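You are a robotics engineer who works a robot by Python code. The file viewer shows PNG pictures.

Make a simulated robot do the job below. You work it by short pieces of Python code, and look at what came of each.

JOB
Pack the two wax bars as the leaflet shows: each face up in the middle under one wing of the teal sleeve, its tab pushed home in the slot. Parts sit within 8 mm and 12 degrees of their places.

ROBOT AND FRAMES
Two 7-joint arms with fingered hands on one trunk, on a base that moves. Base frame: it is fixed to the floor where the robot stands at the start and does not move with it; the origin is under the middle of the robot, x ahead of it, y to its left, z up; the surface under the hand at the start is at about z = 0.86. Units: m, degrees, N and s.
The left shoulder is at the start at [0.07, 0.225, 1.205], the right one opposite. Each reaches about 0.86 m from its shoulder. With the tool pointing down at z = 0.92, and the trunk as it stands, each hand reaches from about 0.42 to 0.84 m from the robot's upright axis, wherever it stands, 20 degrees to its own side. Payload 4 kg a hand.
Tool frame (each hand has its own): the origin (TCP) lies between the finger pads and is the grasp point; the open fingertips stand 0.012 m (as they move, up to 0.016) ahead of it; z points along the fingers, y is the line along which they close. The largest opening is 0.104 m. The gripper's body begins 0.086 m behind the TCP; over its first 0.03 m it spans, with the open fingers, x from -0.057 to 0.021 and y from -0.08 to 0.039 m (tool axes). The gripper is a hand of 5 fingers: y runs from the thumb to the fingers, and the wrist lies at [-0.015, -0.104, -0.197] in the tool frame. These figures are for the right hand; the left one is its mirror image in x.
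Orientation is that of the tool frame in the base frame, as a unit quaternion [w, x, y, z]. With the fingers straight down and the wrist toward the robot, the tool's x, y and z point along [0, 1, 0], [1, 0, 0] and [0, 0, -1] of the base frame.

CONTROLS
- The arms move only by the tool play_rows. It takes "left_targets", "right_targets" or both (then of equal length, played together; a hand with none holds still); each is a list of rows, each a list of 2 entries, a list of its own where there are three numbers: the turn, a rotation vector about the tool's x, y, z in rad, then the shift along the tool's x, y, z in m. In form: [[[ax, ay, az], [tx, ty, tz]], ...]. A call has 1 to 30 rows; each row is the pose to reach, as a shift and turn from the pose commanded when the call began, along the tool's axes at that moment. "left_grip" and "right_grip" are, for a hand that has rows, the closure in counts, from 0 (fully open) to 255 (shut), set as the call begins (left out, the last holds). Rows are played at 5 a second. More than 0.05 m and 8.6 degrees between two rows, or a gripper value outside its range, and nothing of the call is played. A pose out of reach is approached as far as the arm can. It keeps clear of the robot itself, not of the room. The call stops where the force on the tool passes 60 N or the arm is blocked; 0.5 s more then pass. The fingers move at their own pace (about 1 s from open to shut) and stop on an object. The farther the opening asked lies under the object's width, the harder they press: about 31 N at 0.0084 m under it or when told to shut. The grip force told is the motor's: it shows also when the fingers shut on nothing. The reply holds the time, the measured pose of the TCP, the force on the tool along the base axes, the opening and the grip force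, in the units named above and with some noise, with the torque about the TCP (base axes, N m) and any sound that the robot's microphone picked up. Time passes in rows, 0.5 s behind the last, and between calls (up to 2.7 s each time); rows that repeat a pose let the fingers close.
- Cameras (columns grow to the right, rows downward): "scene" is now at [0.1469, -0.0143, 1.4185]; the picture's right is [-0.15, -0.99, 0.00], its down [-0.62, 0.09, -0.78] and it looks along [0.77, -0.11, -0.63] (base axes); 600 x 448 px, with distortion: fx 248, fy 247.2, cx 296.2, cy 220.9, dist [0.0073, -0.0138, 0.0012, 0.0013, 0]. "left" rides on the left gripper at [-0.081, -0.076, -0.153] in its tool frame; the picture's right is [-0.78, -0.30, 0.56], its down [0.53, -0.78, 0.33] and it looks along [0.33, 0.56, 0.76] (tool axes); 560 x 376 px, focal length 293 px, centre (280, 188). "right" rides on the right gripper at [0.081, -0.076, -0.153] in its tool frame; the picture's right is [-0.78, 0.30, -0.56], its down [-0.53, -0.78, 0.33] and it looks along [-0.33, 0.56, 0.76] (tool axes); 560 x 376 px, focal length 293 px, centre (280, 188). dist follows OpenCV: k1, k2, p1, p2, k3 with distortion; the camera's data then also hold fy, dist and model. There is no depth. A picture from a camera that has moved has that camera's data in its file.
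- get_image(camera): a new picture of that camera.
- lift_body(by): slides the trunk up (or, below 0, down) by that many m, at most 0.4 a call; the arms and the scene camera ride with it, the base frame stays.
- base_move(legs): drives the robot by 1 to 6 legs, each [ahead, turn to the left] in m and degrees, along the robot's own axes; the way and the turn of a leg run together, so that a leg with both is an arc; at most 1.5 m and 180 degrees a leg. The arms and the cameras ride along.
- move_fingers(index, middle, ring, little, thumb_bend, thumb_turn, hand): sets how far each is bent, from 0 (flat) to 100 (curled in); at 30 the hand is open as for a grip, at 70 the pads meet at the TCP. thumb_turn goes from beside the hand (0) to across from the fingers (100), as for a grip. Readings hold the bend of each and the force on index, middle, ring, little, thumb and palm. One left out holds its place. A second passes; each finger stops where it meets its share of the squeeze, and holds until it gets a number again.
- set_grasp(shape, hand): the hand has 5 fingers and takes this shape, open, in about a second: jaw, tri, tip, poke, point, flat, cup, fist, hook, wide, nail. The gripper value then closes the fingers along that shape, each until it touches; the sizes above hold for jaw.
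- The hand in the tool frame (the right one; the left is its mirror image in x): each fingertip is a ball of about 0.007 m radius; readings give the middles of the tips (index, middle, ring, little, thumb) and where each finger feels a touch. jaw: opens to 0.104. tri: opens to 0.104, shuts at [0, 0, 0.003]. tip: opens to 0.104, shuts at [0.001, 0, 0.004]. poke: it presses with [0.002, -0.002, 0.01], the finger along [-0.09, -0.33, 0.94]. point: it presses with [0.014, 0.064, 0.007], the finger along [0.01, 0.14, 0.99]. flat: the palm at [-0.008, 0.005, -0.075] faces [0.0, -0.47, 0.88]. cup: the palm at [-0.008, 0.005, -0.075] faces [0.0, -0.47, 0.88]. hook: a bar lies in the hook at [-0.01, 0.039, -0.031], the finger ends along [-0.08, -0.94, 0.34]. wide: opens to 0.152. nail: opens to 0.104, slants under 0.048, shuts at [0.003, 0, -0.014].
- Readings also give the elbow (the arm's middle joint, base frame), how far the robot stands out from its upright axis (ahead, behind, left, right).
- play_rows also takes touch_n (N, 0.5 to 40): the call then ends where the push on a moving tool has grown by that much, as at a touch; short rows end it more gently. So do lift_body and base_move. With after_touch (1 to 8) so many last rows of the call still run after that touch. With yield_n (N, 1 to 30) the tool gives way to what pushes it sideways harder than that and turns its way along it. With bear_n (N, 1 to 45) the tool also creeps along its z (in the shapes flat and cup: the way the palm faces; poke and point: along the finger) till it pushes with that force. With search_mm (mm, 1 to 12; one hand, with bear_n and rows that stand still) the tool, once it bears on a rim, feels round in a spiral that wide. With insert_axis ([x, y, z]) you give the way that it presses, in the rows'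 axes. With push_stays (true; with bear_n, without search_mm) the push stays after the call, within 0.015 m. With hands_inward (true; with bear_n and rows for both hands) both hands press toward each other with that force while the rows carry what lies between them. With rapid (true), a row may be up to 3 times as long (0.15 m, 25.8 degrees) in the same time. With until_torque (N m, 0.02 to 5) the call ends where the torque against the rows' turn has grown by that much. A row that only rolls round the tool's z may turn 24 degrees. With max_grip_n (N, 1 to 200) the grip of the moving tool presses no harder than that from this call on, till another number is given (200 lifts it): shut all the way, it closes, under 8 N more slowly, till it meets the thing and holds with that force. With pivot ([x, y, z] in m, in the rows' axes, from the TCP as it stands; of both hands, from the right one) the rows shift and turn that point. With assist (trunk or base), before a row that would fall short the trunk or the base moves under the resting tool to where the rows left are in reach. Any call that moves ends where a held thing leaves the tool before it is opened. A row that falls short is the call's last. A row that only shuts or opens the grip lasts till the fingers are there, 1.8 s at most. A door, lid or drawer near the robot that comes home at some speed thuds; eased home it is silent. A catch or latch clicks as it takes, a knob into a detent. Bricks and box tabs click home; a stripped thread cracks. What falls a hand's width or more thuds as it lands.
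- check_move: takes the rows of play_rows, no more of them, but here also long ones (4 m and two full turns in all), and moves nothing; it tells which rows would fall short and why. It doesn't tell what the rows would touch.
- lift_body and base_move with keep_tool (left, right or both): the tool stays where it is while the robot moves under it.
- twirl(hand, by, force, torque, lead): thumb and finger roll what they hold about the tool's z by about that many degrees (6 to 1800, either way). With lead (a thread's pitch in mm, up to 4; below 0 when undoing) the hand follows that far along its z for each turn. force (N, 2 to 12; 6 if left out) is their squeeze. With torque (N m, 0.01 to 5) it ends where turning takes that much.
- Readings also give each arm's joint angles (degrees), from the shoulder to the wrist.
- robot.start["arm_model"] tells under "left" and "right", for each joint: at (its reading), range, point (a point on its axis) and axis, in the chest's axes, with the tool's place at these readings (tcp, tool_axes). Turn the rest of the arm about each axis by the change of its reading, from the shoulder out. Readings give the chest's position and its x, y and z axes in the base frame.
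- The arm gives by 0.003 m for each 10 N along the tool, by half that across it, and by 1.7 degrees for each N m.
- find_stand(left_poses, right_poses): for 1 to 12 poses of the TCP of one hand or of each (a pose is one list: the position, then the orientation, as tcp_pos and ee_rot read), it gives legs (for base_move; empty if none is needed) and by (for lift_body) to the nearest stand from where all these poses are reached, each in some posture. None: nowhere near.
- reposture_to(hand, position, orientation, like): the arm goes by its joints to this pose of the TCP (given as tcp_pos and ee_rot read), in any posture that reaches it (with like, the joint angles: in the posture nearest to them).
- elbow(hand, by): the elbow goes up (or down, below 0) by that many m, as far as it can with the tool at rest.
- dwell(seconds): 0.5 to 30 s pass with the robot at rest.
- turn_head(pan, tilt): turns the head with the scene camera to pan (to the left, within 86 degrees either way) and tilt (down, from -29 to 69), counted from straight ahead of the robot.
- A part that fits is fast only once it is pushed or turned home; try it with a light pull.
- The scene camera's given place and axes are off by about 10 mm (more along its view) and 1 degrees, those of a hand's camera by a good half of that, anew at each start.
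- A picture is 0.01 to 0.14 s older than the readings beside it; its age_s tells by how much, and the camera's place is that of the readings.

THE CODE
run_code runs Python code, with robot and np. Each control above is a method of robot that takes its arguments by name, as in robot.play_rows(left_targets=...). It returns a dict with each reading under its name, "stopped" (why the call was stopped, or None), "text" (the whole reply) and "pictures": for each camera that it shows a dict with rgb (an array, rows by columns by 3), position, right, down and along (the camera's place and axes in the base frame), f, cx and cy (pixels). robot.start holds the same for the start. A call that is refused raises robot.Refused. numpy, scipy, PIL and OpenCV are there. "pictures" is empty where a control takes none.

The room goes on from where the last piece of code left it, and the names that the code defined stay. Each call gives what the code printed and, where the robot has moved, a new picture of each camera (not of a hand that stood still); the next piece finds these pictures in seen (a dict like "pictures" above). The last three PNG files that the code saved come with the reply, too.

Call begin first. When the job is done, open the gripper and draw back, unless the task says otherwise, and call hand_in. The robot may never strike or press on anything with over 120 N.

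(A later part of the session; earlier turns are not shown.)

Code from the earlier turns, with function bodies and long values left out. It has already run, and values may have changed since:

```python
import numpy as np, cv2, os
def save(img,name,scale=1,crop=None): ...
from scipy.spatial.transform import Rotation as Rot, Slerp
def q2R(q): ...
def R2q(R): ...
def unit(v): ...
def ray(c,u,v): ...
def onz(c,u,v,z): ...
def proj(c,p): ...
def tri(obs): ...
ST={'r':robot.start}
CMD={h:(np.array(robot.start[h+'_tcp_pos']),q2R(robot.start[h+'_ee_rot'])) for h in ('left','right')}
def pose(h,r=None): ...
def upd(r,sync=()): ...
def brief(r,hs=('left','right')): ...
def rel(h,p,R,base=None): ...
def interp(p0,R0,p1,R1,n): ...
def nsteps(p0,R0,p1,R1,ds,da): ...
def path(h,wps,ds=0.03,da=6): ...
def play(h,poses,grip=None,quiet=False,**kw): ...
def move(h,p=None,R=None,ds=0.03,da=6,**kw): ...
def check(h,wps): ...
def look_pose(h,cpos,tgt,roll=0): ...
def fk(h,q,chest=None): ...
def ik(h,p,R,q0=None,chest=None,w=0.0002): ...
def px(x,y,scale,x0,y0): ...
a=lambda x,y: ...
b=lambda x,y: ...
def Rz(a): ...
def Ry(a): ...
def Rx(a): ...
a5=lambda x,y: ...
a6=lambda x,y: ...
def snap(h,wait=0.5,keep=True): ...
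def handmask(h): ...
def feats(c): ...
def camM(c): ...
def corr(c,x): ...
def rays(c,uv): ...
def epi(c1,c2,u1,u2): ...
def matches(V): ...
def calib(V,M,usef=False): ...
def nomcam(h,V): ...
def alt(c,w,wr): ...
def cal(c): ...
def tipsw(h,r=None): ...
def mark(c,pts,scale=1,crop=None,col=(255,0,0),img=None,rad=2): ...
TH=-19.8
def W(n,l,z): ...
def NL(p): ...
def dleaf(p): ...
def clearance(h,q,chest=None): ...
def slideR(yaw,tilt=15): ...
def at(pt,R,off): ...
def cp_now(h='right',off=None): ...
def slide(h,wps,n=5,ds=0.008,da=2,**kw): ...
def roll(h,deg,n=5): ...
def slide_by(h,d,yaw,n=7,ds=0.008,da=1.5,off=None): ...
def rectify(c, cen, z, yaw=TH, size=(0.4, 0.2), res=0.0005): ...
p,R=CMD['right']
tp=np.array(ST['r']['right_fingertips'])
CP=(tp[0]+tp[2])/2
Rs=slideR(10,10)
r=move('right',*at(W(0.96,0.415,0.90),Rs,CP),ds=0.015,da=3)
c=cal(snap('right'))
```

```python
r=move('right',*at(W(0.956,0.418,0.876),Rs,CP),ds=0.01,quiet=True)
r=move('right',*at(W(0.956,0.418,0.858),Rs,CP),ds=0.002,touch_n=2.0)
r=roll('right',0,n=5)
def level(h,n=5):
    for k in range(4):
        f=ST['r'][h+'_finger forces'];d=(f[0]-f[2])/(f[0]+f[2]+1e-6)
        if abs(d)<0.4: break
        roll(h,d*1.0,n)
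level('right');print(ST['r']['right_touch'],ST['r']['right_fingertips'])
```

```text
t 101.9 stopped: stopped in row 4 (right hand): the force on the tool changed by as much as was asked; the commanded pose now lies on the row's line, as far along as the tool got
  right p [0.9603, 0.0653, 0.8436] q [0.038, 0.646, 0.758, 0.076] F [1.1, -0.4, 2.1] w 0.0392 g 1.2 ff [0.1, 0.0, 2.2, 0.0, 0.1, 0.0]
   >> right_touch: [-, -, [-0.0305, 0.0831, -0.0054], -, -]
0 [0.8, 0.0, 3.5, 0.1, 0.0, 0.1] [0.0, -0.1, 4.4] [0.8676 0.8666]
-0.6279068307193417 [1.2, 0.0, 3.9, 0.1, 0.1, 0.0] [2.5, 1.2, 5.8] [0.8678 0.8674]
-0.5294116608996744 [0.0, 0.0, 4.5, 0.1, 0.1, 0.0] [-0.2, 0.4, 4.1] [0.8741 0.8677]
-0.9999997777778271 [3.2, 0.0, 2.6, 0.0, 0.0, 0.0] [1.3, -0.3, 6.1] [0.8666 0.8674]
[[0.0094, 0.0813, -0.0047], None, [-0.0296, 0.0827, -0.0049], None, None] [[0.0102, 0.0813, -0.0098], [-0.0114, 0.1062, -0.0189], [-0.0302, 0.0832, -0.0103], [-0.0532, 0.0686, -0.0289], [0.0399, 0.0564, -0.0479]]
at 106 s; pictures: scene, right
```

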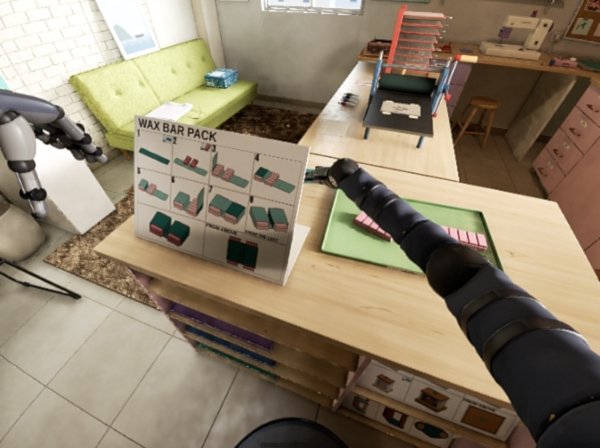

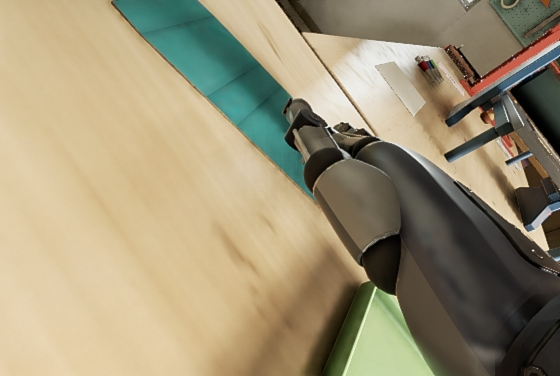

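```python
tp=np.array(ST['r']['right_fingertips']);CP=(tp[0]+tp[2])/2
r=slide_by('right',W(0.042,-0.035,0),-16,n=6,ds=0.004,da=0.8)
c=cal(snap('right',keep=False))
save(rectify(c,cp_now(),0.86,size=(0.5,0.3)),'a.png');print(ST['r']['right_joint angles'])
```

```text
t 110.9 stopped: None
  right p [0.9907, 0.0384, 0.8398] q [0.063, 0.744, 0.662, 0.055] F [-0.5, -1.6, 5.1] w 0.0402 g 1.9 ff [0.1, 0.0, 4.4, 0.1, 0.1, 0.0]
   >> right_touch: [-, -, [-0.0279, 0.0853, -0.0079], -, -]
[0.9987 0.38   0.8634]
[67.2, 2.8, -55.5, 35.8, 20.2, -51.4, 43.4]
at 111 s; pictures: scene, right, a.png
```

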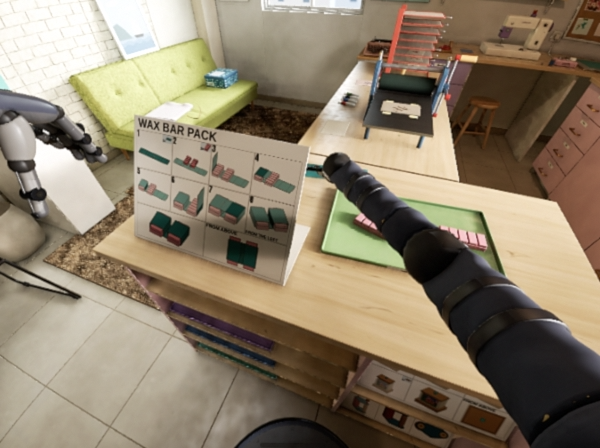

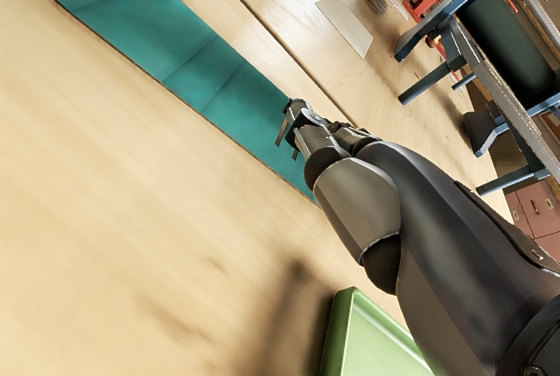

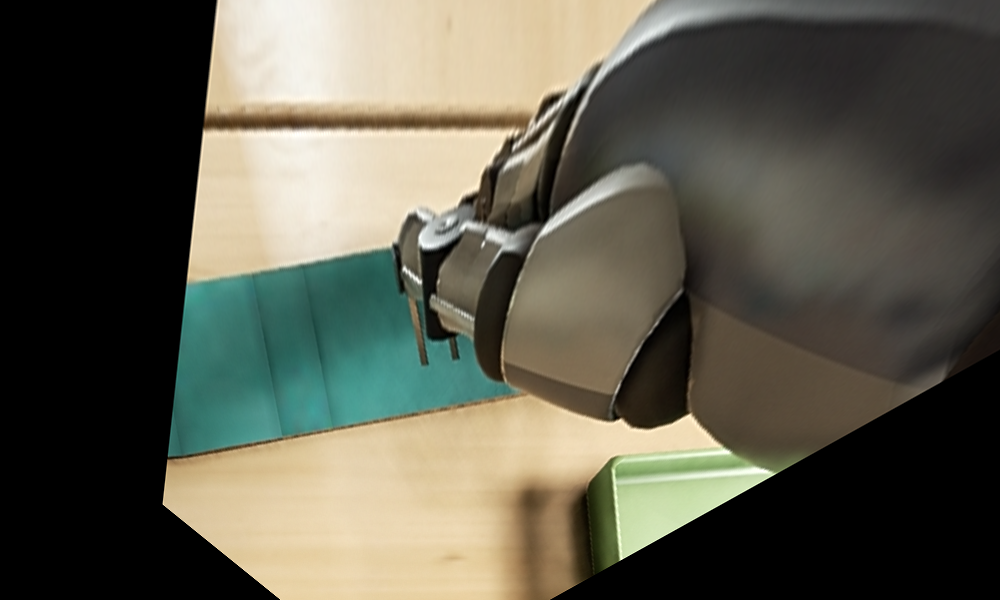

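```python
level('right',7)
ims=[]
cen=W(0.99,0.38,0)
for k in range(3):
    r=slide_by('right',W(0,-0.016,0),0,n=7,ds=0.004)
    c=cal(snap('right',keep=False));print(ST['r']['right_contact_force'],ST['r']['right_finger forces'])
    ims.append(rectify(c,cen,0.86,size=(0.4,0.14)))
save(np.vstack(ims),'a.png')
```

```text
-0.9999997560976205 [0.0, 0.0, 7.2, 0.0, 0.1, 0.0] [1.8, -0.8, 6.5] [0.876  0.8667]
-0.9999998611111304 [0.0, 0.0, 7.1, 0.0, 0.0, 0.0] [-0.1, -1.0, 6.8] [0.8755 0.8664]
-0.9999998591549494 [0.0, 0.1, 8.8, 0.0, 0.0, 0.0] [0.1, -2.4, 8.5] [0.8743 0.8654]
-0.9999998863636493 [0.0, 0.0, 7.1, 0.1, 0.0, 0.1] [-2.1, -2.2, 7.4] [0.8732 0.8668]
t 117.3 stopped: None
  right p [0.9858, 0.0249, 0.8383] q [0.086, 0.739, 0.668, 0.028] F [2.6, 0.3, 8.0] w 0.0409 g 3.7 ff [0.0, 0.0, 8.2, 0.1, 0.0, 0.2]
   >> right_touch: [-, -, [-0.0269, 0.0855, -0.0075], -, -]
[0.9983 0.3681 0.8624]
[1.1, 1.7, 8.7] [0.1, 0.0, 7.9, 0.0, 0.0, 0.1]
t 119.2 stopped: None
  right p [0.9777, 0.0101, 0.8358] q [0.084, 0.739, 0.668, 0.026] F [-1.1, 0.6, 5.3] w 0.0414 g 2.1 ff [0.1, 0.1, 5.3, 0.1, 0.1, 0.1]
   >> right_touch: [-, -, [-0.0396, 0.0849, -0.0086], -, -]
[0.9958 0.3515 0.8595]
[-1.4, -2.2, 5.6] [0.1, 0.1, 6.7, 0.0, 0.0, 0.1]
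t 121.2 stopped: None
  right p [0.9731, -0.0093, 0.8393] q [0.085, 0.743, 0.663, 0.029] F [-0.9, 0.0, 6.7] w 0.0413 g 3.6 ff [0.1, 0.1, 7.3, 0.0, 0.1, 0.0]
   >> right_touch: [-, -, [-0.0227, 0.0846, -0.0078], -, -]
[0.998  0.3306 0.8634]
[0.1, 1.7, 4.3] [0.1, 0.0, 5.5, 0.0, 0.0, 0.1]
at 122 s; pictures: scene, right, a.png
```

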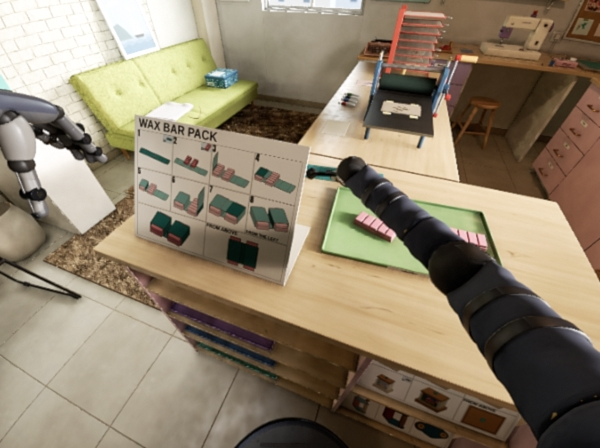

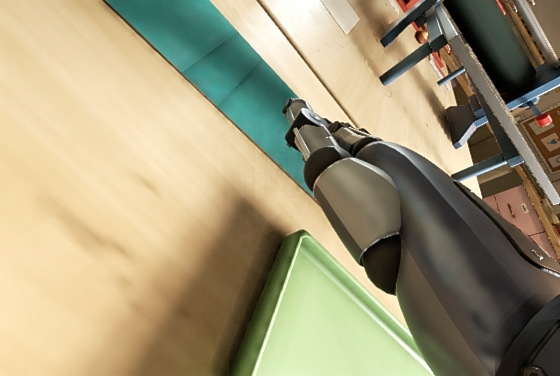

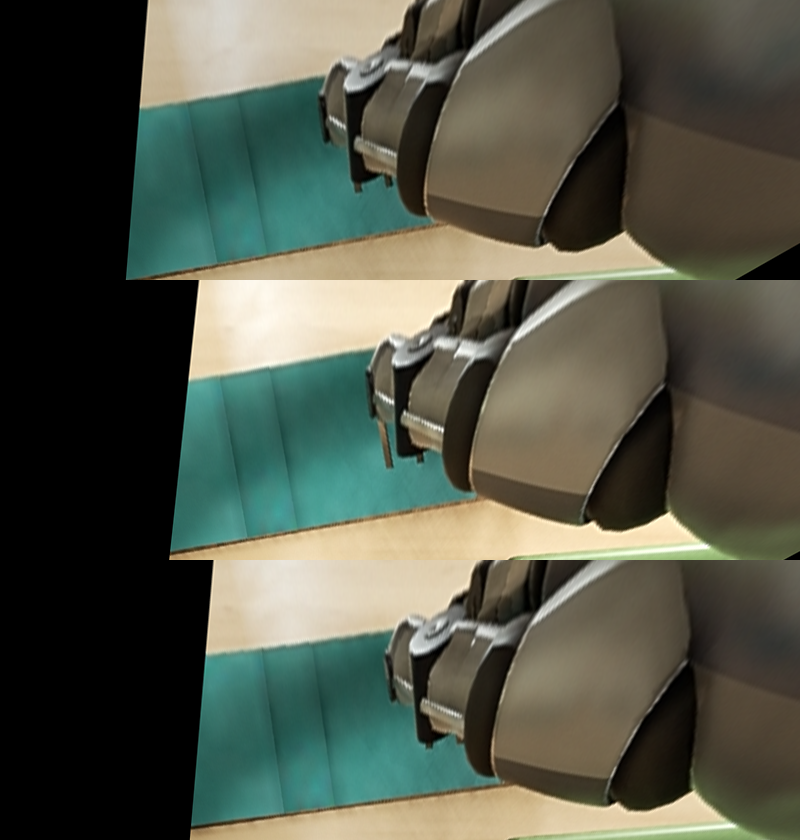

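```python
print(ST['r']['text']);print(tipsw('right'))
```

```text
time_s: 121.7
left_tcp_pos: [0.6002, 0.4415, 1.1578]
left_ee_rot: [0.001, 0.708, 0.706, 0.0]
left_contact_force: [0.2, 0.4, 0.6]
left_mean force: [-0.13, 0.13, 0.06]
left_wrist_torque: [-0.01, -0.02, -0.02]
left_grip_width: 0.1037
left_grasp_force: 0.1
left_shape: jaw
left_bend: [30.0, 30.0, 30.0, 30.0, 30.0, 97.0]
left_finger forces: [0.0, 0.0, 0.0, 0.0, 0.0, 0.1]
left_fingertips: [[-0.0057, 0.0582, 0.0022], [0.0101, 0.0587, 0.004], [0.0281, 0.0604, 0.0004], [0.0432, 0.0565, -0.0195], [-0.001, -0.0593, 0.0018]]
left_joint angles: [84.2, 68.5, -36.3, 127.1, 85.9, -108.8, 50.8]
left_elbow: [0.3944, 0.6718, 1.1602]
right_tcp_pos: [0.972, -0.0043, 0.8382]
right_ee_rot: [0.085, 0.739, 0.668, 0.028]
right_contact_force: [0.1, 1.7, 4.3]
right_mean force: [0.14, 1.87, 7.06]
right_wrist_torque: [-0.29, -0.44, 0.18]
right_grip_width: 0.0413
right_grasp_force: 2.7
right_shape: fingers
right_bend: [2.0, 0.0, 12.0, 11.0, 74.0, 4.0]
right_finger forces: [0.1, 0.0, 5.5, 0.0, 0.0, 0.1]
right_fingertips: [[0.007, 0.0928, -0.0204], [-0.0114, 0.1062, -0.0189], [-0.0381, 0.0835, -0.0124], [-0.0532, 0.0686, -0.0289], [0.0396, 0.0561, -0.0482]]
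right_touch: [-, -, [-0.0375, 0.0828, -0.0068], -, -]
right_joint angles: [63.6, 10.6, -55.4, 47.8, 19.2, -57.0, 42.0]
right_elbow: [0.559, -0.1294, 1.018]
trunk travel left (down, up): [-0.649, 0.291]
robot x, y, heading: [0.1931, 0.1407, -0.1]
stands out: [0.893, 0.27, 0.606, 0.35]
chest position: [0.1899, 0.1441, 1.1549]
chest axes: [[1.0, 0.0001, 0.0008], [-0.0001, 1.0, -0.0006], [-0.0008, 0.0006, 1.0]]
head pan, tilt: [-0.1, 45.0]
[[ 1.0607 -0.0042  0.8729]
 [ 1.0722 -0.0239  0.8749]
 [ 1.048  -0.0488  0.8668]
 [ 1.0292 -0.0609  0.8817]
 [ 1.0238  0.034   0.8919]]
at 122 s; pictures: none, as the robot has not moved
```

```python
p,R=CMD['right']
dR=Rot.from_rotvec(unit(np.cross([0,0,1],tipsw('right')[2]-tipsw('right')[0]))*np.radians(4)).as_matrix();piv=tipsw('right')[2]
P1=(piv+dR@(p-piv)+[0,0,0.003],dR@R)
r=play('right',[P1,P1],max_grip_n=8)
r=upd(robot.move_fingers(index=26,ring=26,hand='right'));brief(r,('right',));print(r['right_bend'],tipsw('right'))
r=upd(robot.dwell(seconds=1));brief(r,('right',));print(r['right_bend'],tipsw('right'),r['right_mean force'])
```

```text
t 122.7 stopped: None
  right p [0.9722, -0.0055, 0.8401] q [0.062, 0.742, 0.665, 0.053] F [-1.8, -0.5, 3.8] w 0.041 g 2.1 ff [0.0, 0.0, 3.8, 0.0, 0.0, 0.0]
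   >> right_touch: [-, -, [-0.0359, 0.0851, -0.0085], -, -]
t 124.0 stopped: None
  right p [0.9731, -0.0063, 0.8397] q [0.062, 0.744, 0.663, 0.056] F [0.6, -1.7, 5.4] w 0.0402 g 2.8 ff [2.7, 0.0, 2.2, 0.0, 0.0, 0.0]
   >> right_touch: [[0.0097, 0.0845, -0.0081], -, [-0.0331, 0.0832, -0.0086], -, -]
[9.0, 0.0, 11.0, 13.0, 75.0, 6.0] [[ 1.0549 -0.0066  0.8671]
 [ 1.0737 -0.0296  0.8791]
 [ 1.0505 -0.0485  0.8666]
 [ 1.03   -0.0646  0.8802]
 [ 1.0248  0.0277  0.8955]]
t 125.0 stopped: None
  right p [0.9729, -0.0065, 0.8397] q [0.062, 0.744, 0.663, 0.056] F [0.2, -1.7, 6.1] w 0.04 g 2.9 ff [2.4, 0.0, 2.9, 0.0, 0.0, 0.0]
   >> right_touch: [[0.0089, 0.0851, -0.0073], -, [-0.0321, 0.0854, -0.0079], -, -]
[9.0, 0.0, 11.0, 13.0, 75.0, 6.0] [[ 1.0559 -0.0071  0.867 ]
 [ 1.0735 -0.0286  0.8771]
 [ 1.0504 -0.0476  0.8668]
 [ 1.0298 -0.0648  0.8802]
 [ 1.0246  0.0275  0.8955]] [-0.25, -1.98, 5.11]
at 125 s; pictures: scene, right
```

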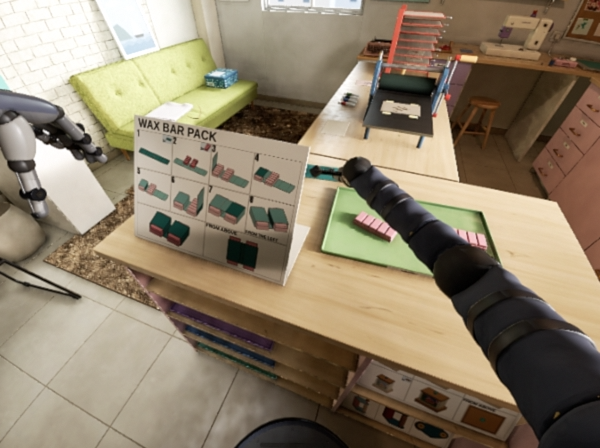

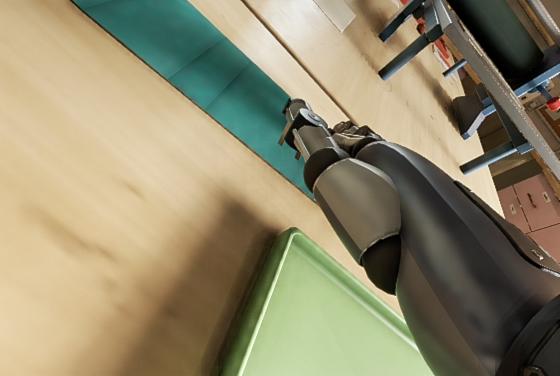

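```python
tp=np.array(ST['r']['right_fingertips']);CP=(tp[0]+tp[2])/2
def glide(h,d,yaw,ds=0.005,da=0.8,off=None):
    off=CP if off is None else off
    p,R=CMD[h];c0=p+R@off
    k=max(2,int(np.ceil(np.linalg.norm(d)/ds)),int(np.ceil(abs(yaw)/da)))
    poses=[at(c0+np.array(d)*t,Rz(yaw*t)@R,off) for t in np.arange(1,k+1)/k]
    r=play(h,poses);print(NL(cp_now(h,off)),r[h+'_bend'],r[h+'_joint angles']);return r
def top(h='right',size=(0.5,0.3),name='a.png'):
    c=cal(snap(h,keep=False));save(rectify(c,cp_now(h),0.86,size=size),name);return c
r=glide('right',W(0.008,-0.08,0),-6);c=top()
```

```text
t 128.9 stopped: None
  right p [0.9567, -0.0743, 0.8399] q [0.064, 0.775, 0.626, 0.05] F [0.3, 1.5, 4.8] w 0.0374 g 2.0 ff [1.2, 0.0, 3.0, 0.1, 0.1, 0.0]
   >> right_touch: [[0.0135, 0.0849, -0.0077], -, [-0.0244, 0.084, -0.0083], -, -]
[1.0089 0.2499 0.8716] [9.0, 0.0, 11.0, 13.0, 75.0, 6.0] [58.9, 20.3, -50.6, 58.6, 20.0, -59.9, 45.3]
at 129 s; pictures: scene, right, a.png
```

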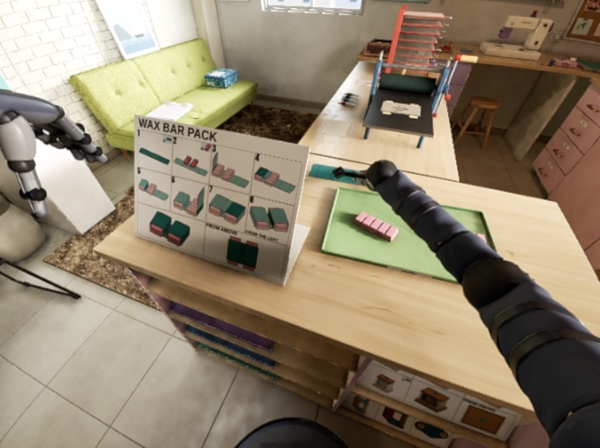

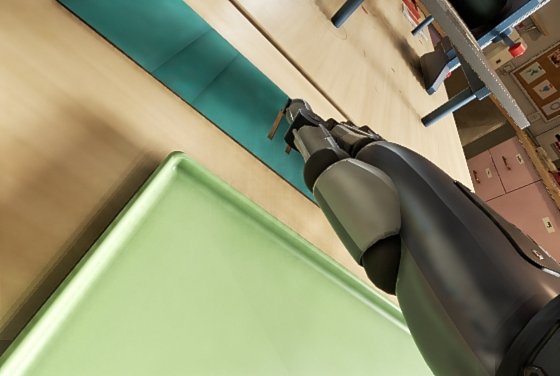

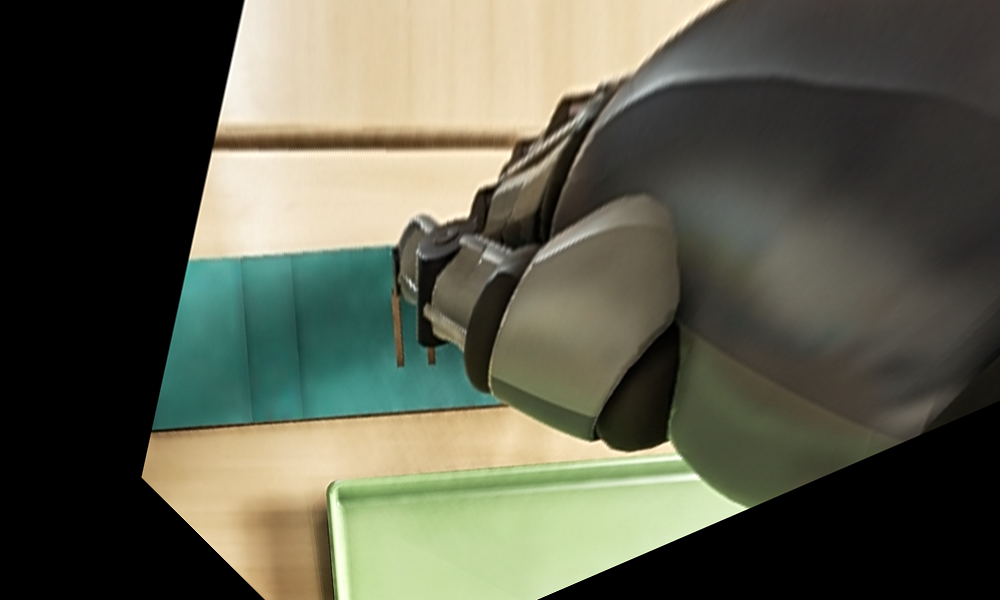

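```python
p,R=CMD['right'];c0=cp_now()
print(check('right',[at(c0+W(0.005,-0.14,0),Rz(-2)@R,CP),at(c0+W(0.012,-0.28,0),Rz(-3)@R,CP)]))
r=glide('right',W(0.006,-0.14,0),-2);c=top()
```

```text
every row is in reach
right fingertips at the last pose, as now bent (base frame): [[0.96, -0.348, 0.865], [0.973, -0.378, 0.874], [0.949, -0.386, 0.864], [0.924, -0.407, 0.877], [0.934, -0.314, 0.893]]
t 135.8 stopped: None
  right p [0.9172, -0.2075, 0.8385] q [0.066, 0.786, 0.612, 0.046] F [-0.2, 0.5, 4.2] w 0.0309 g 1.8 ff [0.5, 0.0, 2.9, 0.1, 0.0, 0.0]
   >> right_touch: [[0.0156, 0.0793, -0.0092], -, [-0.021, 0.0856, -0.0087], -, -]
[1.0149 0.1099 0.8716] [16.0, 0.0, 11.0, 13.0, 75.0, 6.0] [52.8, 37.3, -46.4, 68.9, 28.5, -57.5, 39.7]
at 136 s; pictures: scene, right, a.png
```

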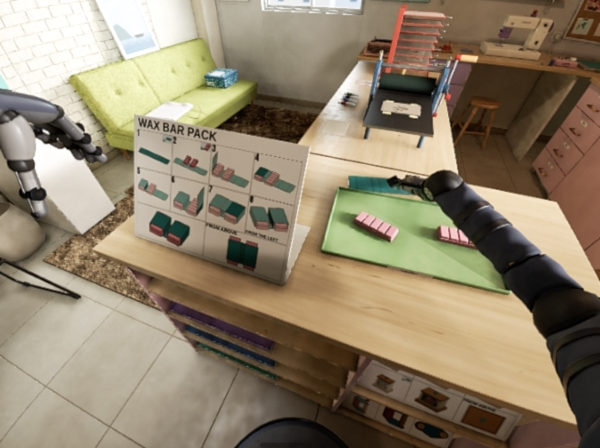

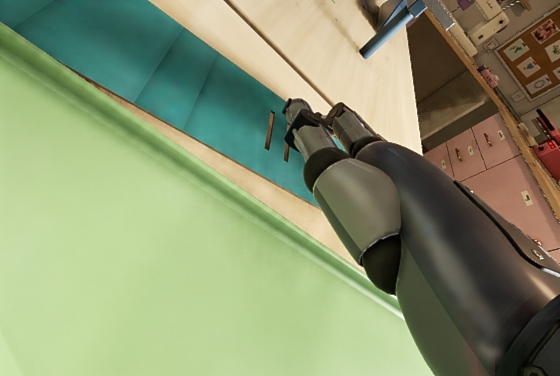

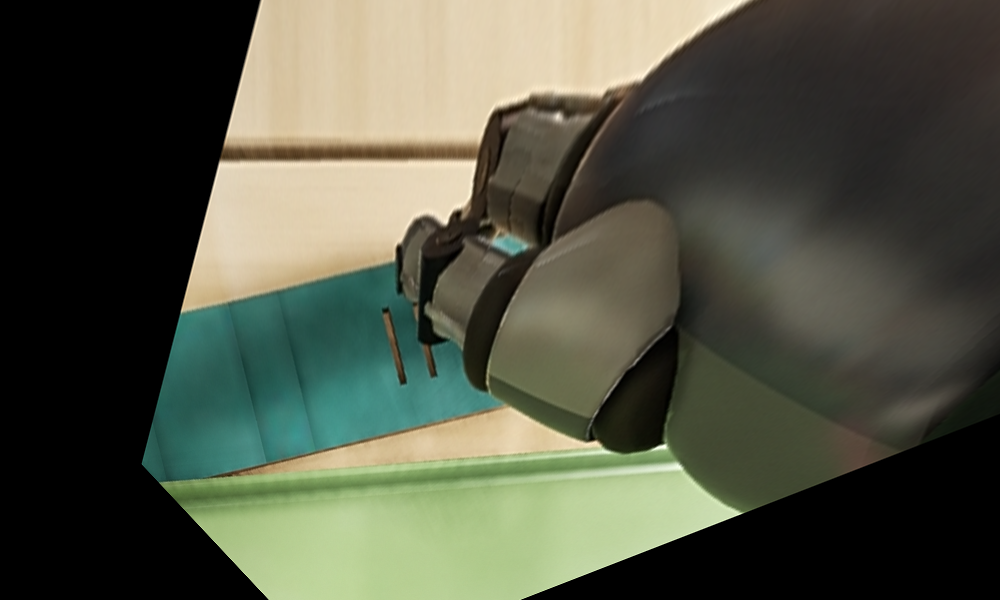

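```python
r=upd(robot.move_fingers(index=14,ring=14,hand='right'));brief(r,('right',));print(r['right_bend'])
r=glide('right',W(0.008,-0.03,-0.001),-11,ds=0.003,da=1.0);c=top()
```

```text
t 137.7 stopped: None
  right p [0.9177, -0.2077, 0.8409] q [0.067, 0.786, 0.612, 0.048] F [1.1, 0.6, 4.4] w 0.0375 g 2.2 ff [2.7, 0.0, 1.8, 0.0, 0.0, 0.0]
   >> right_touch: [[0.0076, 0.0791, -0.0091], -, [-0.0281, 0.0853, -0.0079], -, -]
[17.0, 0.0, 10.0, 13.0, 75.0, 6.0]
t 140.4 stopped: None
  right p [0.9224, -0.223, 0.8413] q [0.073, 0.84, 0.536, 0.046] F [-1.2, 1.3, 5.3] w 0.039 g 2.8 ff [3.8, 0.0, 1.4, 0.0, 0.1, 0.0]
   >> right_touch: [[0.009, 0.0821, -0.007], -, [-0.0354, 0.0847, -0.0076], -, -]
[1.0229 0.0799 0.8706] [13.0, 0.0, 9.0, 13.0, 75.0, 6.0] [53.6, 34.8, -45.6, 66.1, 20.6, -62.2, 49.8]
at 141 s; pictures: scene, right, a.png
```

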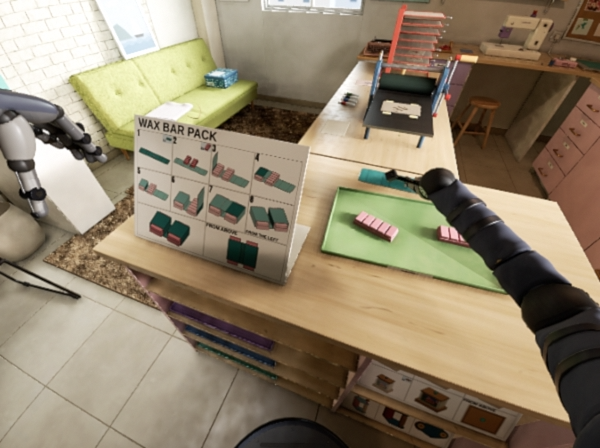

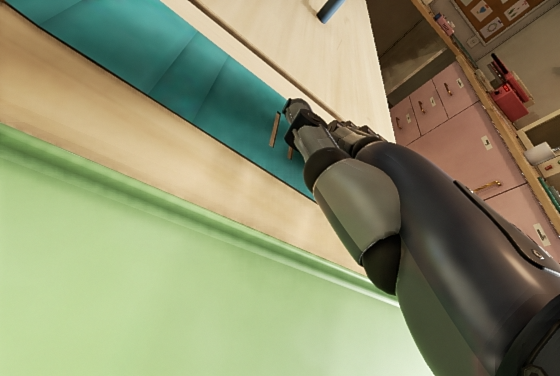

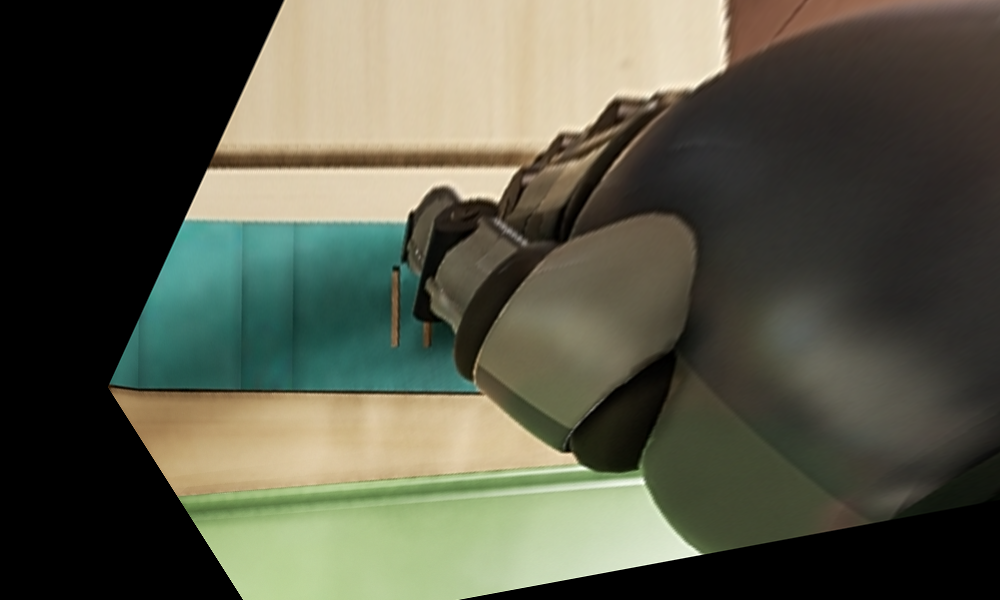

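```python
r=glide('right',W(-0.005,-0.13,0),0);c=top()
```

```text
t 147.0 stopped: None
  right p [0.8759, -0.3426, 0.8395] q [0.071, 0.841, 0.534, 0.044] F [0.8, 1.5, 4.5] w 0.0389 g 2.2 ff [3.0, 0.1, 1.3, 0.0, 0.0, 0.0]
   >> right_touch: [[0.0083, 0.0832, -0.0079], -, [-0.0341, 0.0872, -0.0081], -, -]
[ 1.0179 -0.0501  0.8706] [12.0, 0.0, 7.0, 13.0, 75.0, 6.0] [47.6, 49.4, -41.6, 69.3, 31.8, -54.7, 41.8]
at 148 s; pictures: scene, right, a.png
```

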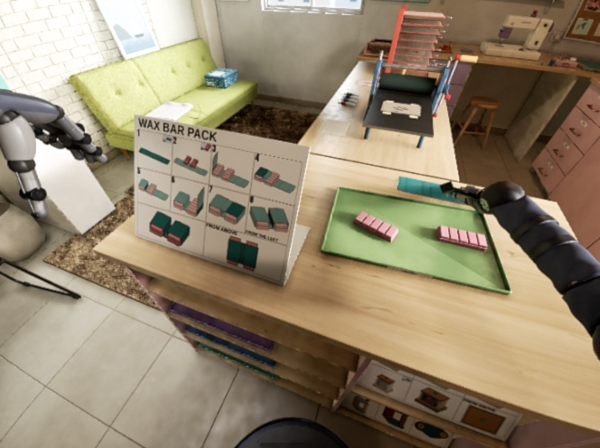

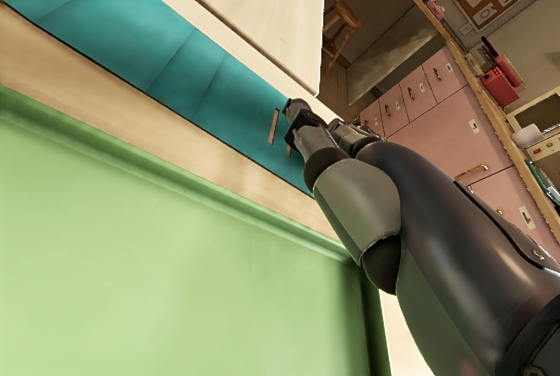

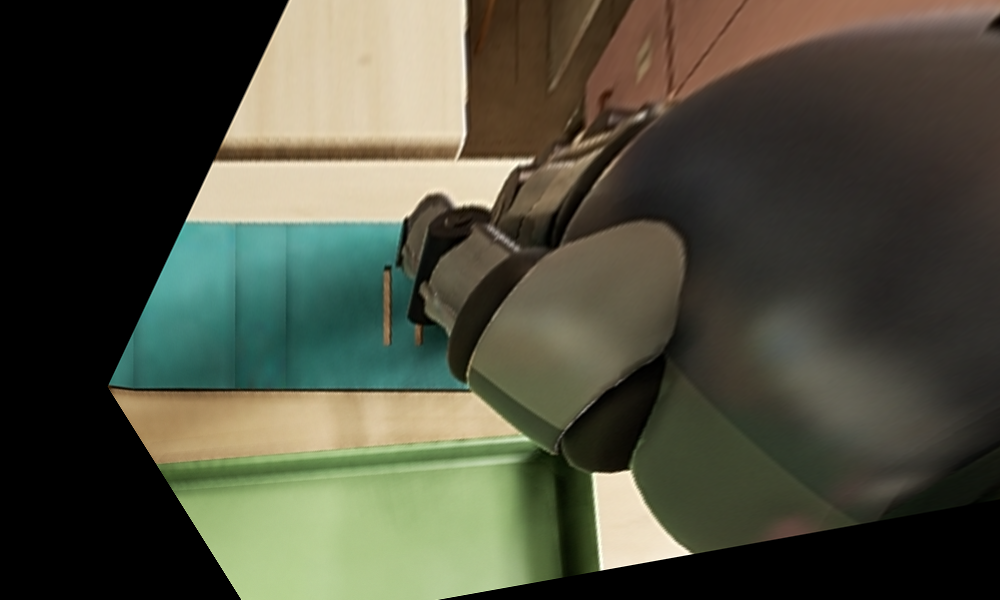

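```python
r=glide('right',W(-0.003,-0.125,0),0)
r=upd(robot.move_fingers(index=10,ring=8,hand='right'))
p,R=CMD['right'];r=move('right',p+[0,0,0.05],R,ds=0.012,quiet=True)
r=upd(robot.move_fingers(index=12,ring=12,hand='right'))
tp=np.array(ST['r']['right_fingertips']);print(tp);CP=(tp[0]+tp[2])/2
Rs=slideR(0,10)
print(check('right',[at(W(1.0,-0.14,0.96),Rs,CP)]))
r=move('right',*at(W(1.0,-0.16,0.96),Rs,CP),ds=0.015,da=3)
c=top(size=(0.6,0.5))
```

```text
t 153.2 stopped: None
  right p [0.8287, -0.4615, 0.8399] q [0.069, 0.842, 0.533, 0.042] F [0.6, 1.4, 3.4] w 0.0387 g 1.5 ff [2.6, 0.0, 0.8, 0.0, 0.0, 0.0]
   >> right_touch: [[0.0103, 0.0845, -0.0085], -, [-0.0361, 0.0861, -0.0087], -, -]
[ 1.0149 -0.1751  0.8706] [11.0, 0.0, 8.0, 13.0, 75.0, 6.0] [44.5, 59.7, -39.5, 62.1, 48.1, -44.7, 26.5]
[[ 0.009   0.0834 -0.0114]
 [-0.0104  0.1073 -0.0198]
 [-0.03    0.0843 -0.0119]
 [-0.0513  0.0691 -0.0295]
 [ 0.0398  0.0561 -0.0471]]
every row is in reach
right fingertips at the last pose, as now bent (base frame): [[0.898, -0.45, 0.953], [0.921, -0.471, 0.965], [0.899, -0.489, 0.953], [0.882, -0.512, 0.967], [0.866, -0.42, 0.985]]
t 159.5 stopped: None
  right p [0.8111, -0.4781, 0.9298] q [0.046, 0.703, 0.707, 0.063] F [-0.1, 0.2, -0.2] w 0.0398 g 0.1 ff [0.0, 0.1, 0.0, 0.0, 0.1, 0.1]
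at 160 s; pictures: scene, right, a.png
```

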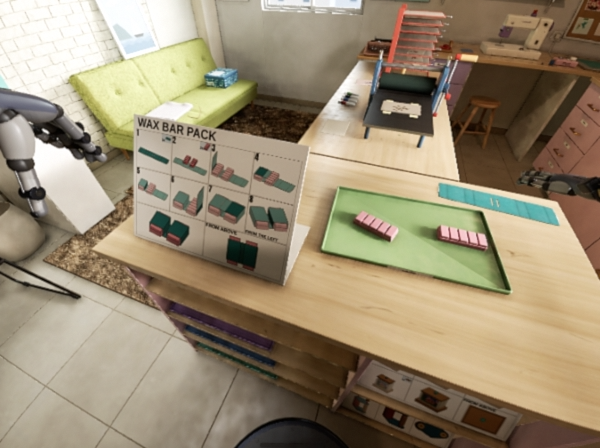

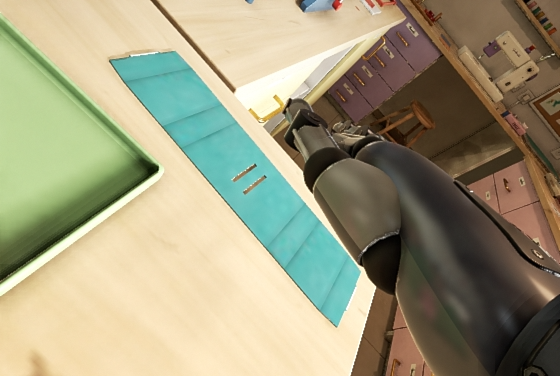

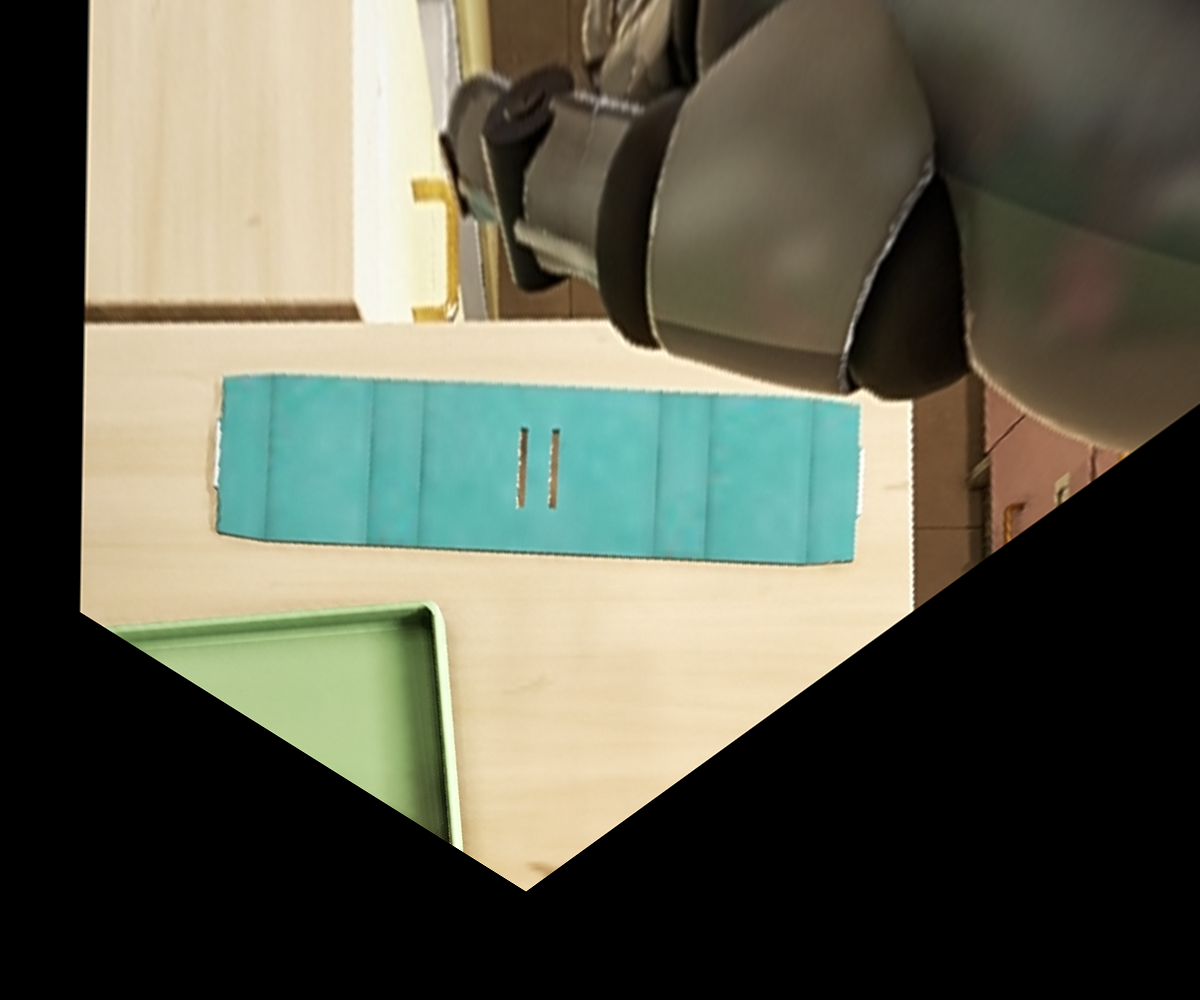

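```python
def press_on(h,pt,R):
    r=move(h,*at([pt[0],pt[1],0.89],R,CP),ds=0.015,da=3,quiet=True)
    r=move(h,*at([pt[0],pt[1],0.877],R,CP),ds=0.007,quiet=True)
    r=move(h,*at([pt[0],pt[1],0.858],R,CP),ds=0.002,touch_n=2.0,quiet=True)
    r=upd(robot.move_fingers(index=17,ring=17,hand=h));brief(r,(h,));print(r[h+'_bend'],tipsw(h)[[0,2]])
Rs=slideR(0,10)
press_on('right',W(1.016,-0.135,0),Rs)
r=glide('right',W(-0.02,-0.045,-0.0015),-14,ds=0.004,da=1);c=top(size=(0.6,0.4))
```

```text
t 165.0 stopped: None
  right p [0.8326, -0.4605, 0.8448] q [0.049, 0.703, 0.707, 0.063] F [0.5, 0.5, 2.5] w 0.0402 g 1.4 ff [1.1, 0.1, 1.8, 0.0, 0.0, 0.0]
   >> right_touch: [[0.0077, 0.0807, -0.0039], -, [-0.0301, 0.081, -0.0053], -, -]
[13.0, 0.0, 14.0, 13.0, 75.0, 6.0] [[ 0.9114 -0.4518  0.8681]
 [ 0.9123 -0.4902  0.867 ]]
t 168.3 stopped: None
  right p [0.8048, -0.476, 0.8449] q [0.058, 0.782, 0.618, 0.059] F [1.5, 0.2, 2.9] w 0.0399 g 2.2 ff [1.4, 0.1, 2.3, 0.1, 0.0, 0.0]
   >> right_touch: [[0.0086, 0.0801, -0.0036], -, [-0.03, 0.0817, -0.0055], -, -]
[ 0.9982 -0.179   0.8672] [14.0, 0.0, 14.0, 13.0, 75.0, 6.0] [40.1, 64.2, -35.1, 60.4, 70.5, -40.8, -0.1]
at 169 s; pictures: scene, right, a.png
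```

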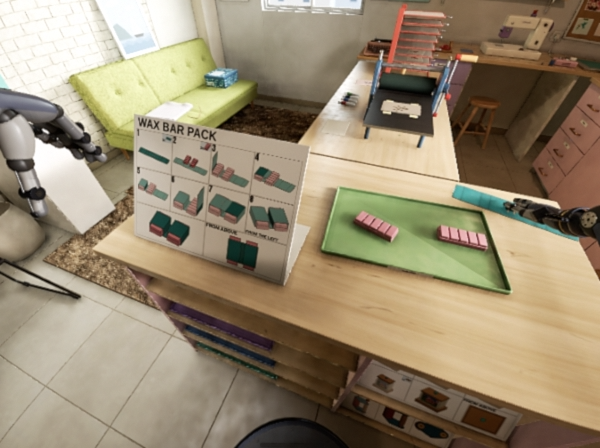

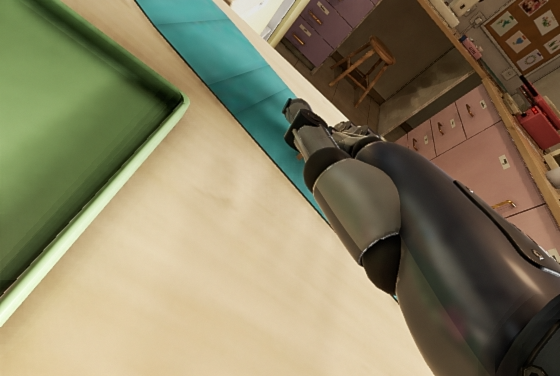

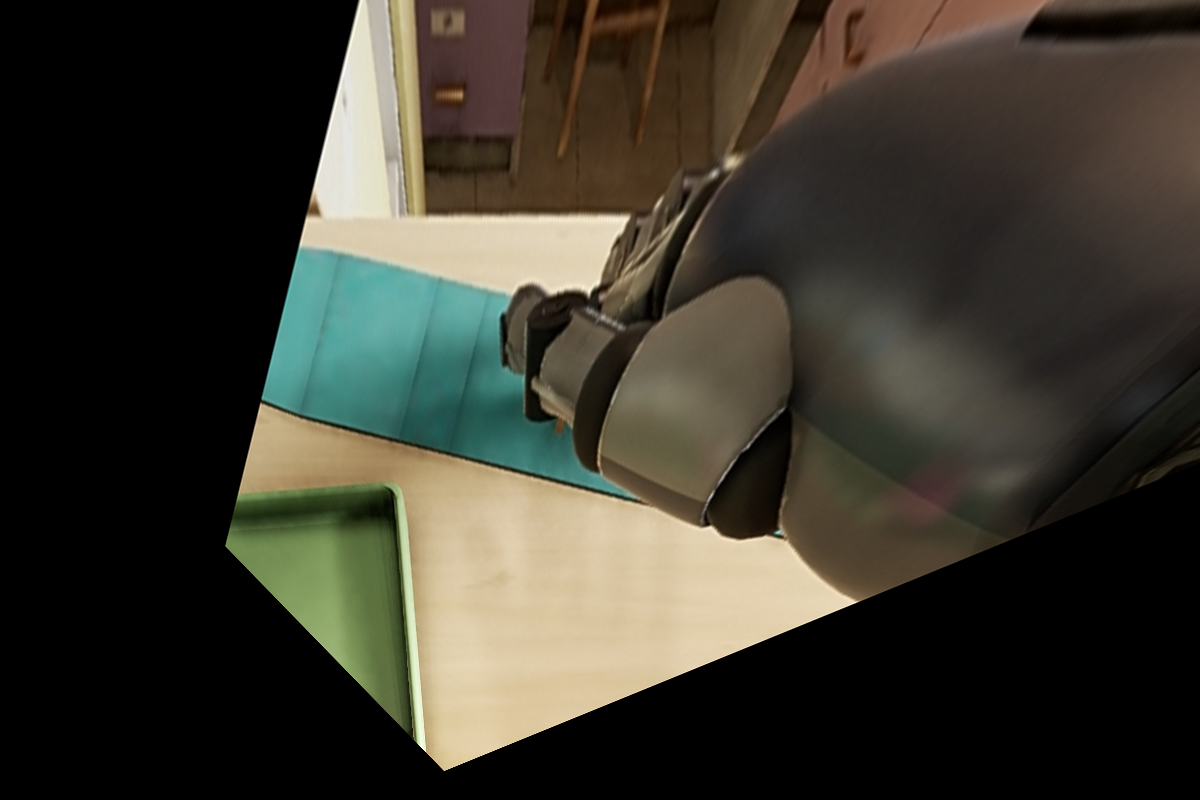

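```python
r=glide('right',W(-0.07,-0.045,0),-26,ds=0.004,da=1);c=top(size=(0.6,0.4))
```

```text
t 174.4 stopped: None
  right p [0.7436, -0.4649, 0.8449] q [0.069, 0.903, 0.423, 0.042] F [1.0, 1.0, 3.1] w 0.0401 g 1.8 ff [2.0, 0.0, 1.5, 0.0, 0.0, 0.0]
   >> right_touch: [[0.008, 0.0801, -0.0041], -, [-0.0301, 0.0804, -0.0056], -, -]
[ 0.9282 -0.224   0.8672] [13.0, 0.0, 14.0, 13.0, 75.0, 6.0] [25.8, 73.4, -32.9, 85.0, 37.2, -52.2, 59.9]
at 175 s; pictures: scene, right, a.png
```

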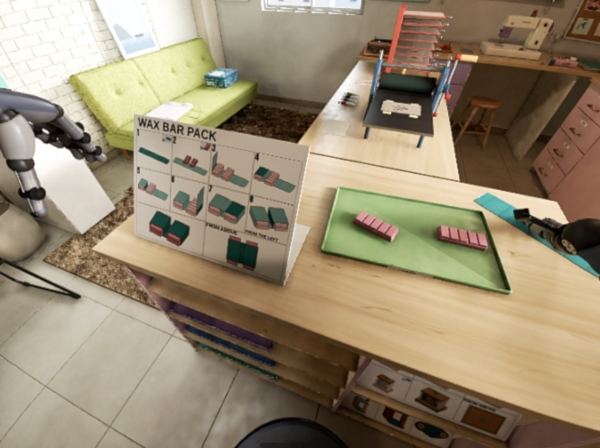

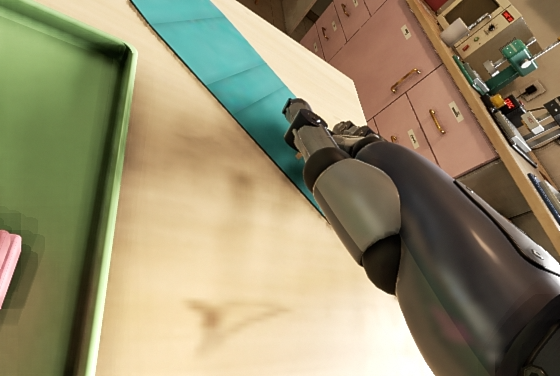

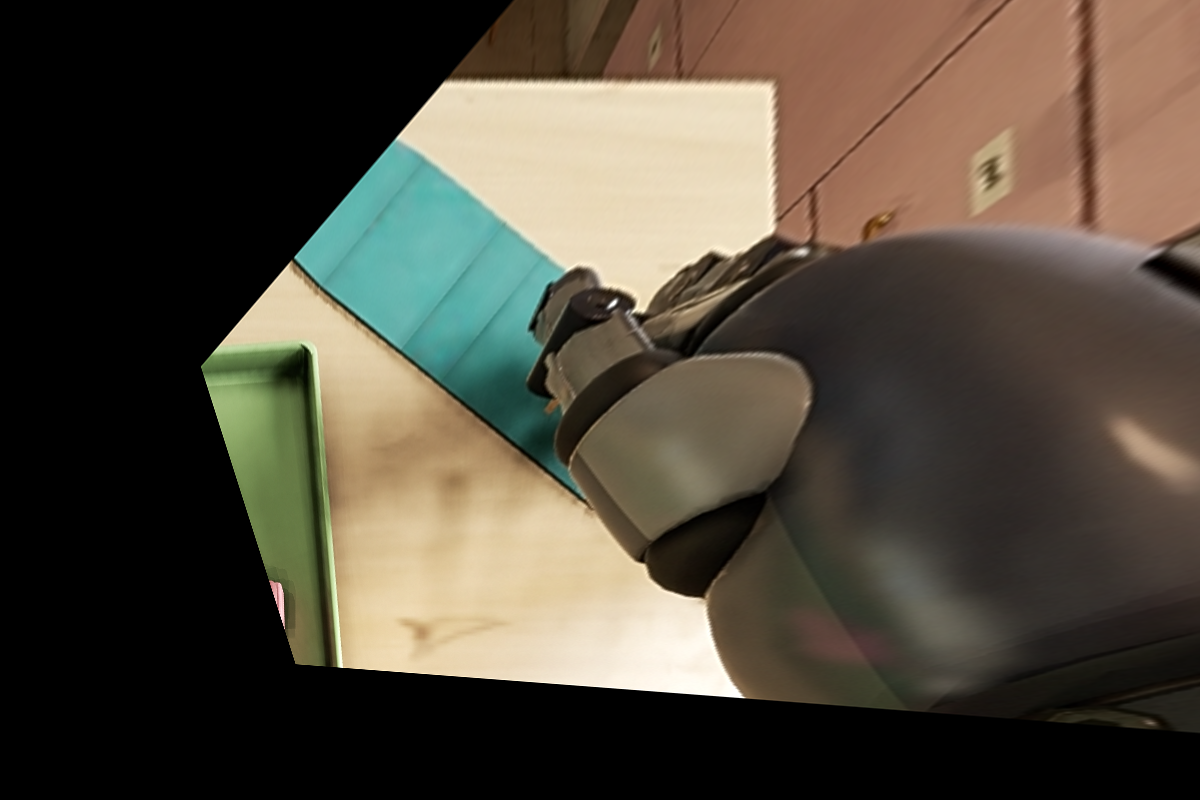

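```python
p,R=CMD['right'];c0=cp_now()
print(check('right',[at(c0+W(-0.07,-0.012,0),Rz(-26)@R,CP),at(c0+W(-0.2,-0.012,0),Rz(-26)@R,CP)]))
r=glide('right',W(-0.07,-0.012,0),-26,ds=0.004,da=1)
if not r['stopped']: r=glide('right',W(-0.09,0,0),0,ds=0.005)
r=upd(robot.turn_head(pan=-35,tilt=55))
c=top(size=(0.6,0.4))
```

```text
every row is in reach
right fingertips at the last pose, as now bent (base frame): [[0.623, -0.458, 0.864], [0.614, -0.489, 0.879], [0.587, -0.474, 0.865], [0.561, -0.47, 0.881], [0.638, -0.418, 0.899]]
t 180.5 stopped: None
  right p [0.7055, -0.4352, 0.8429] q [0.08, 0.974, 0.211, 0.026] F [1.6, 0.2, 3.9] w 0.0396 g 1.3 ff [2.7, 0.0, 1.2, 0.0, 0.1, 0.1]
   >> right_touch: [[0.0089, 0.08, -0.0037], -, [-0.0299, 0.08, -0.0045], -, -]
[ 0.8582 -0.236   0.8672] [14.0, 0.0, 15.0, 13.0, 75.0, 6.0] [26.1, 69.5, -33.3, 95.3, 24.6, -80.8, 87.6]
t 184.4 stopped: None
  right p [0.6199, -0.4041, 0.8431] q [0.081, 0.974, 0.211, 0.026] F [1.0, -0.2, 3.7] w 0.0396 g 2.2 ff [2.7, 0.1, 1.0, 0.1, 0.1, 0.0]
   >> right_touch: [[0.0088, 0.0802, -0.0035], -, [-0.0299, 0.0803, -0.004], -, -]
[ 0.7682 -0.236   0.8672] [14.0, 0.0, 14.0, 13.0, 75.0, 6.0] [10.4, 86.5, -33.3, 115.2, 29.0, -79.5, 107.5]
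at 186 s; pictures: scene, right, a.png
```

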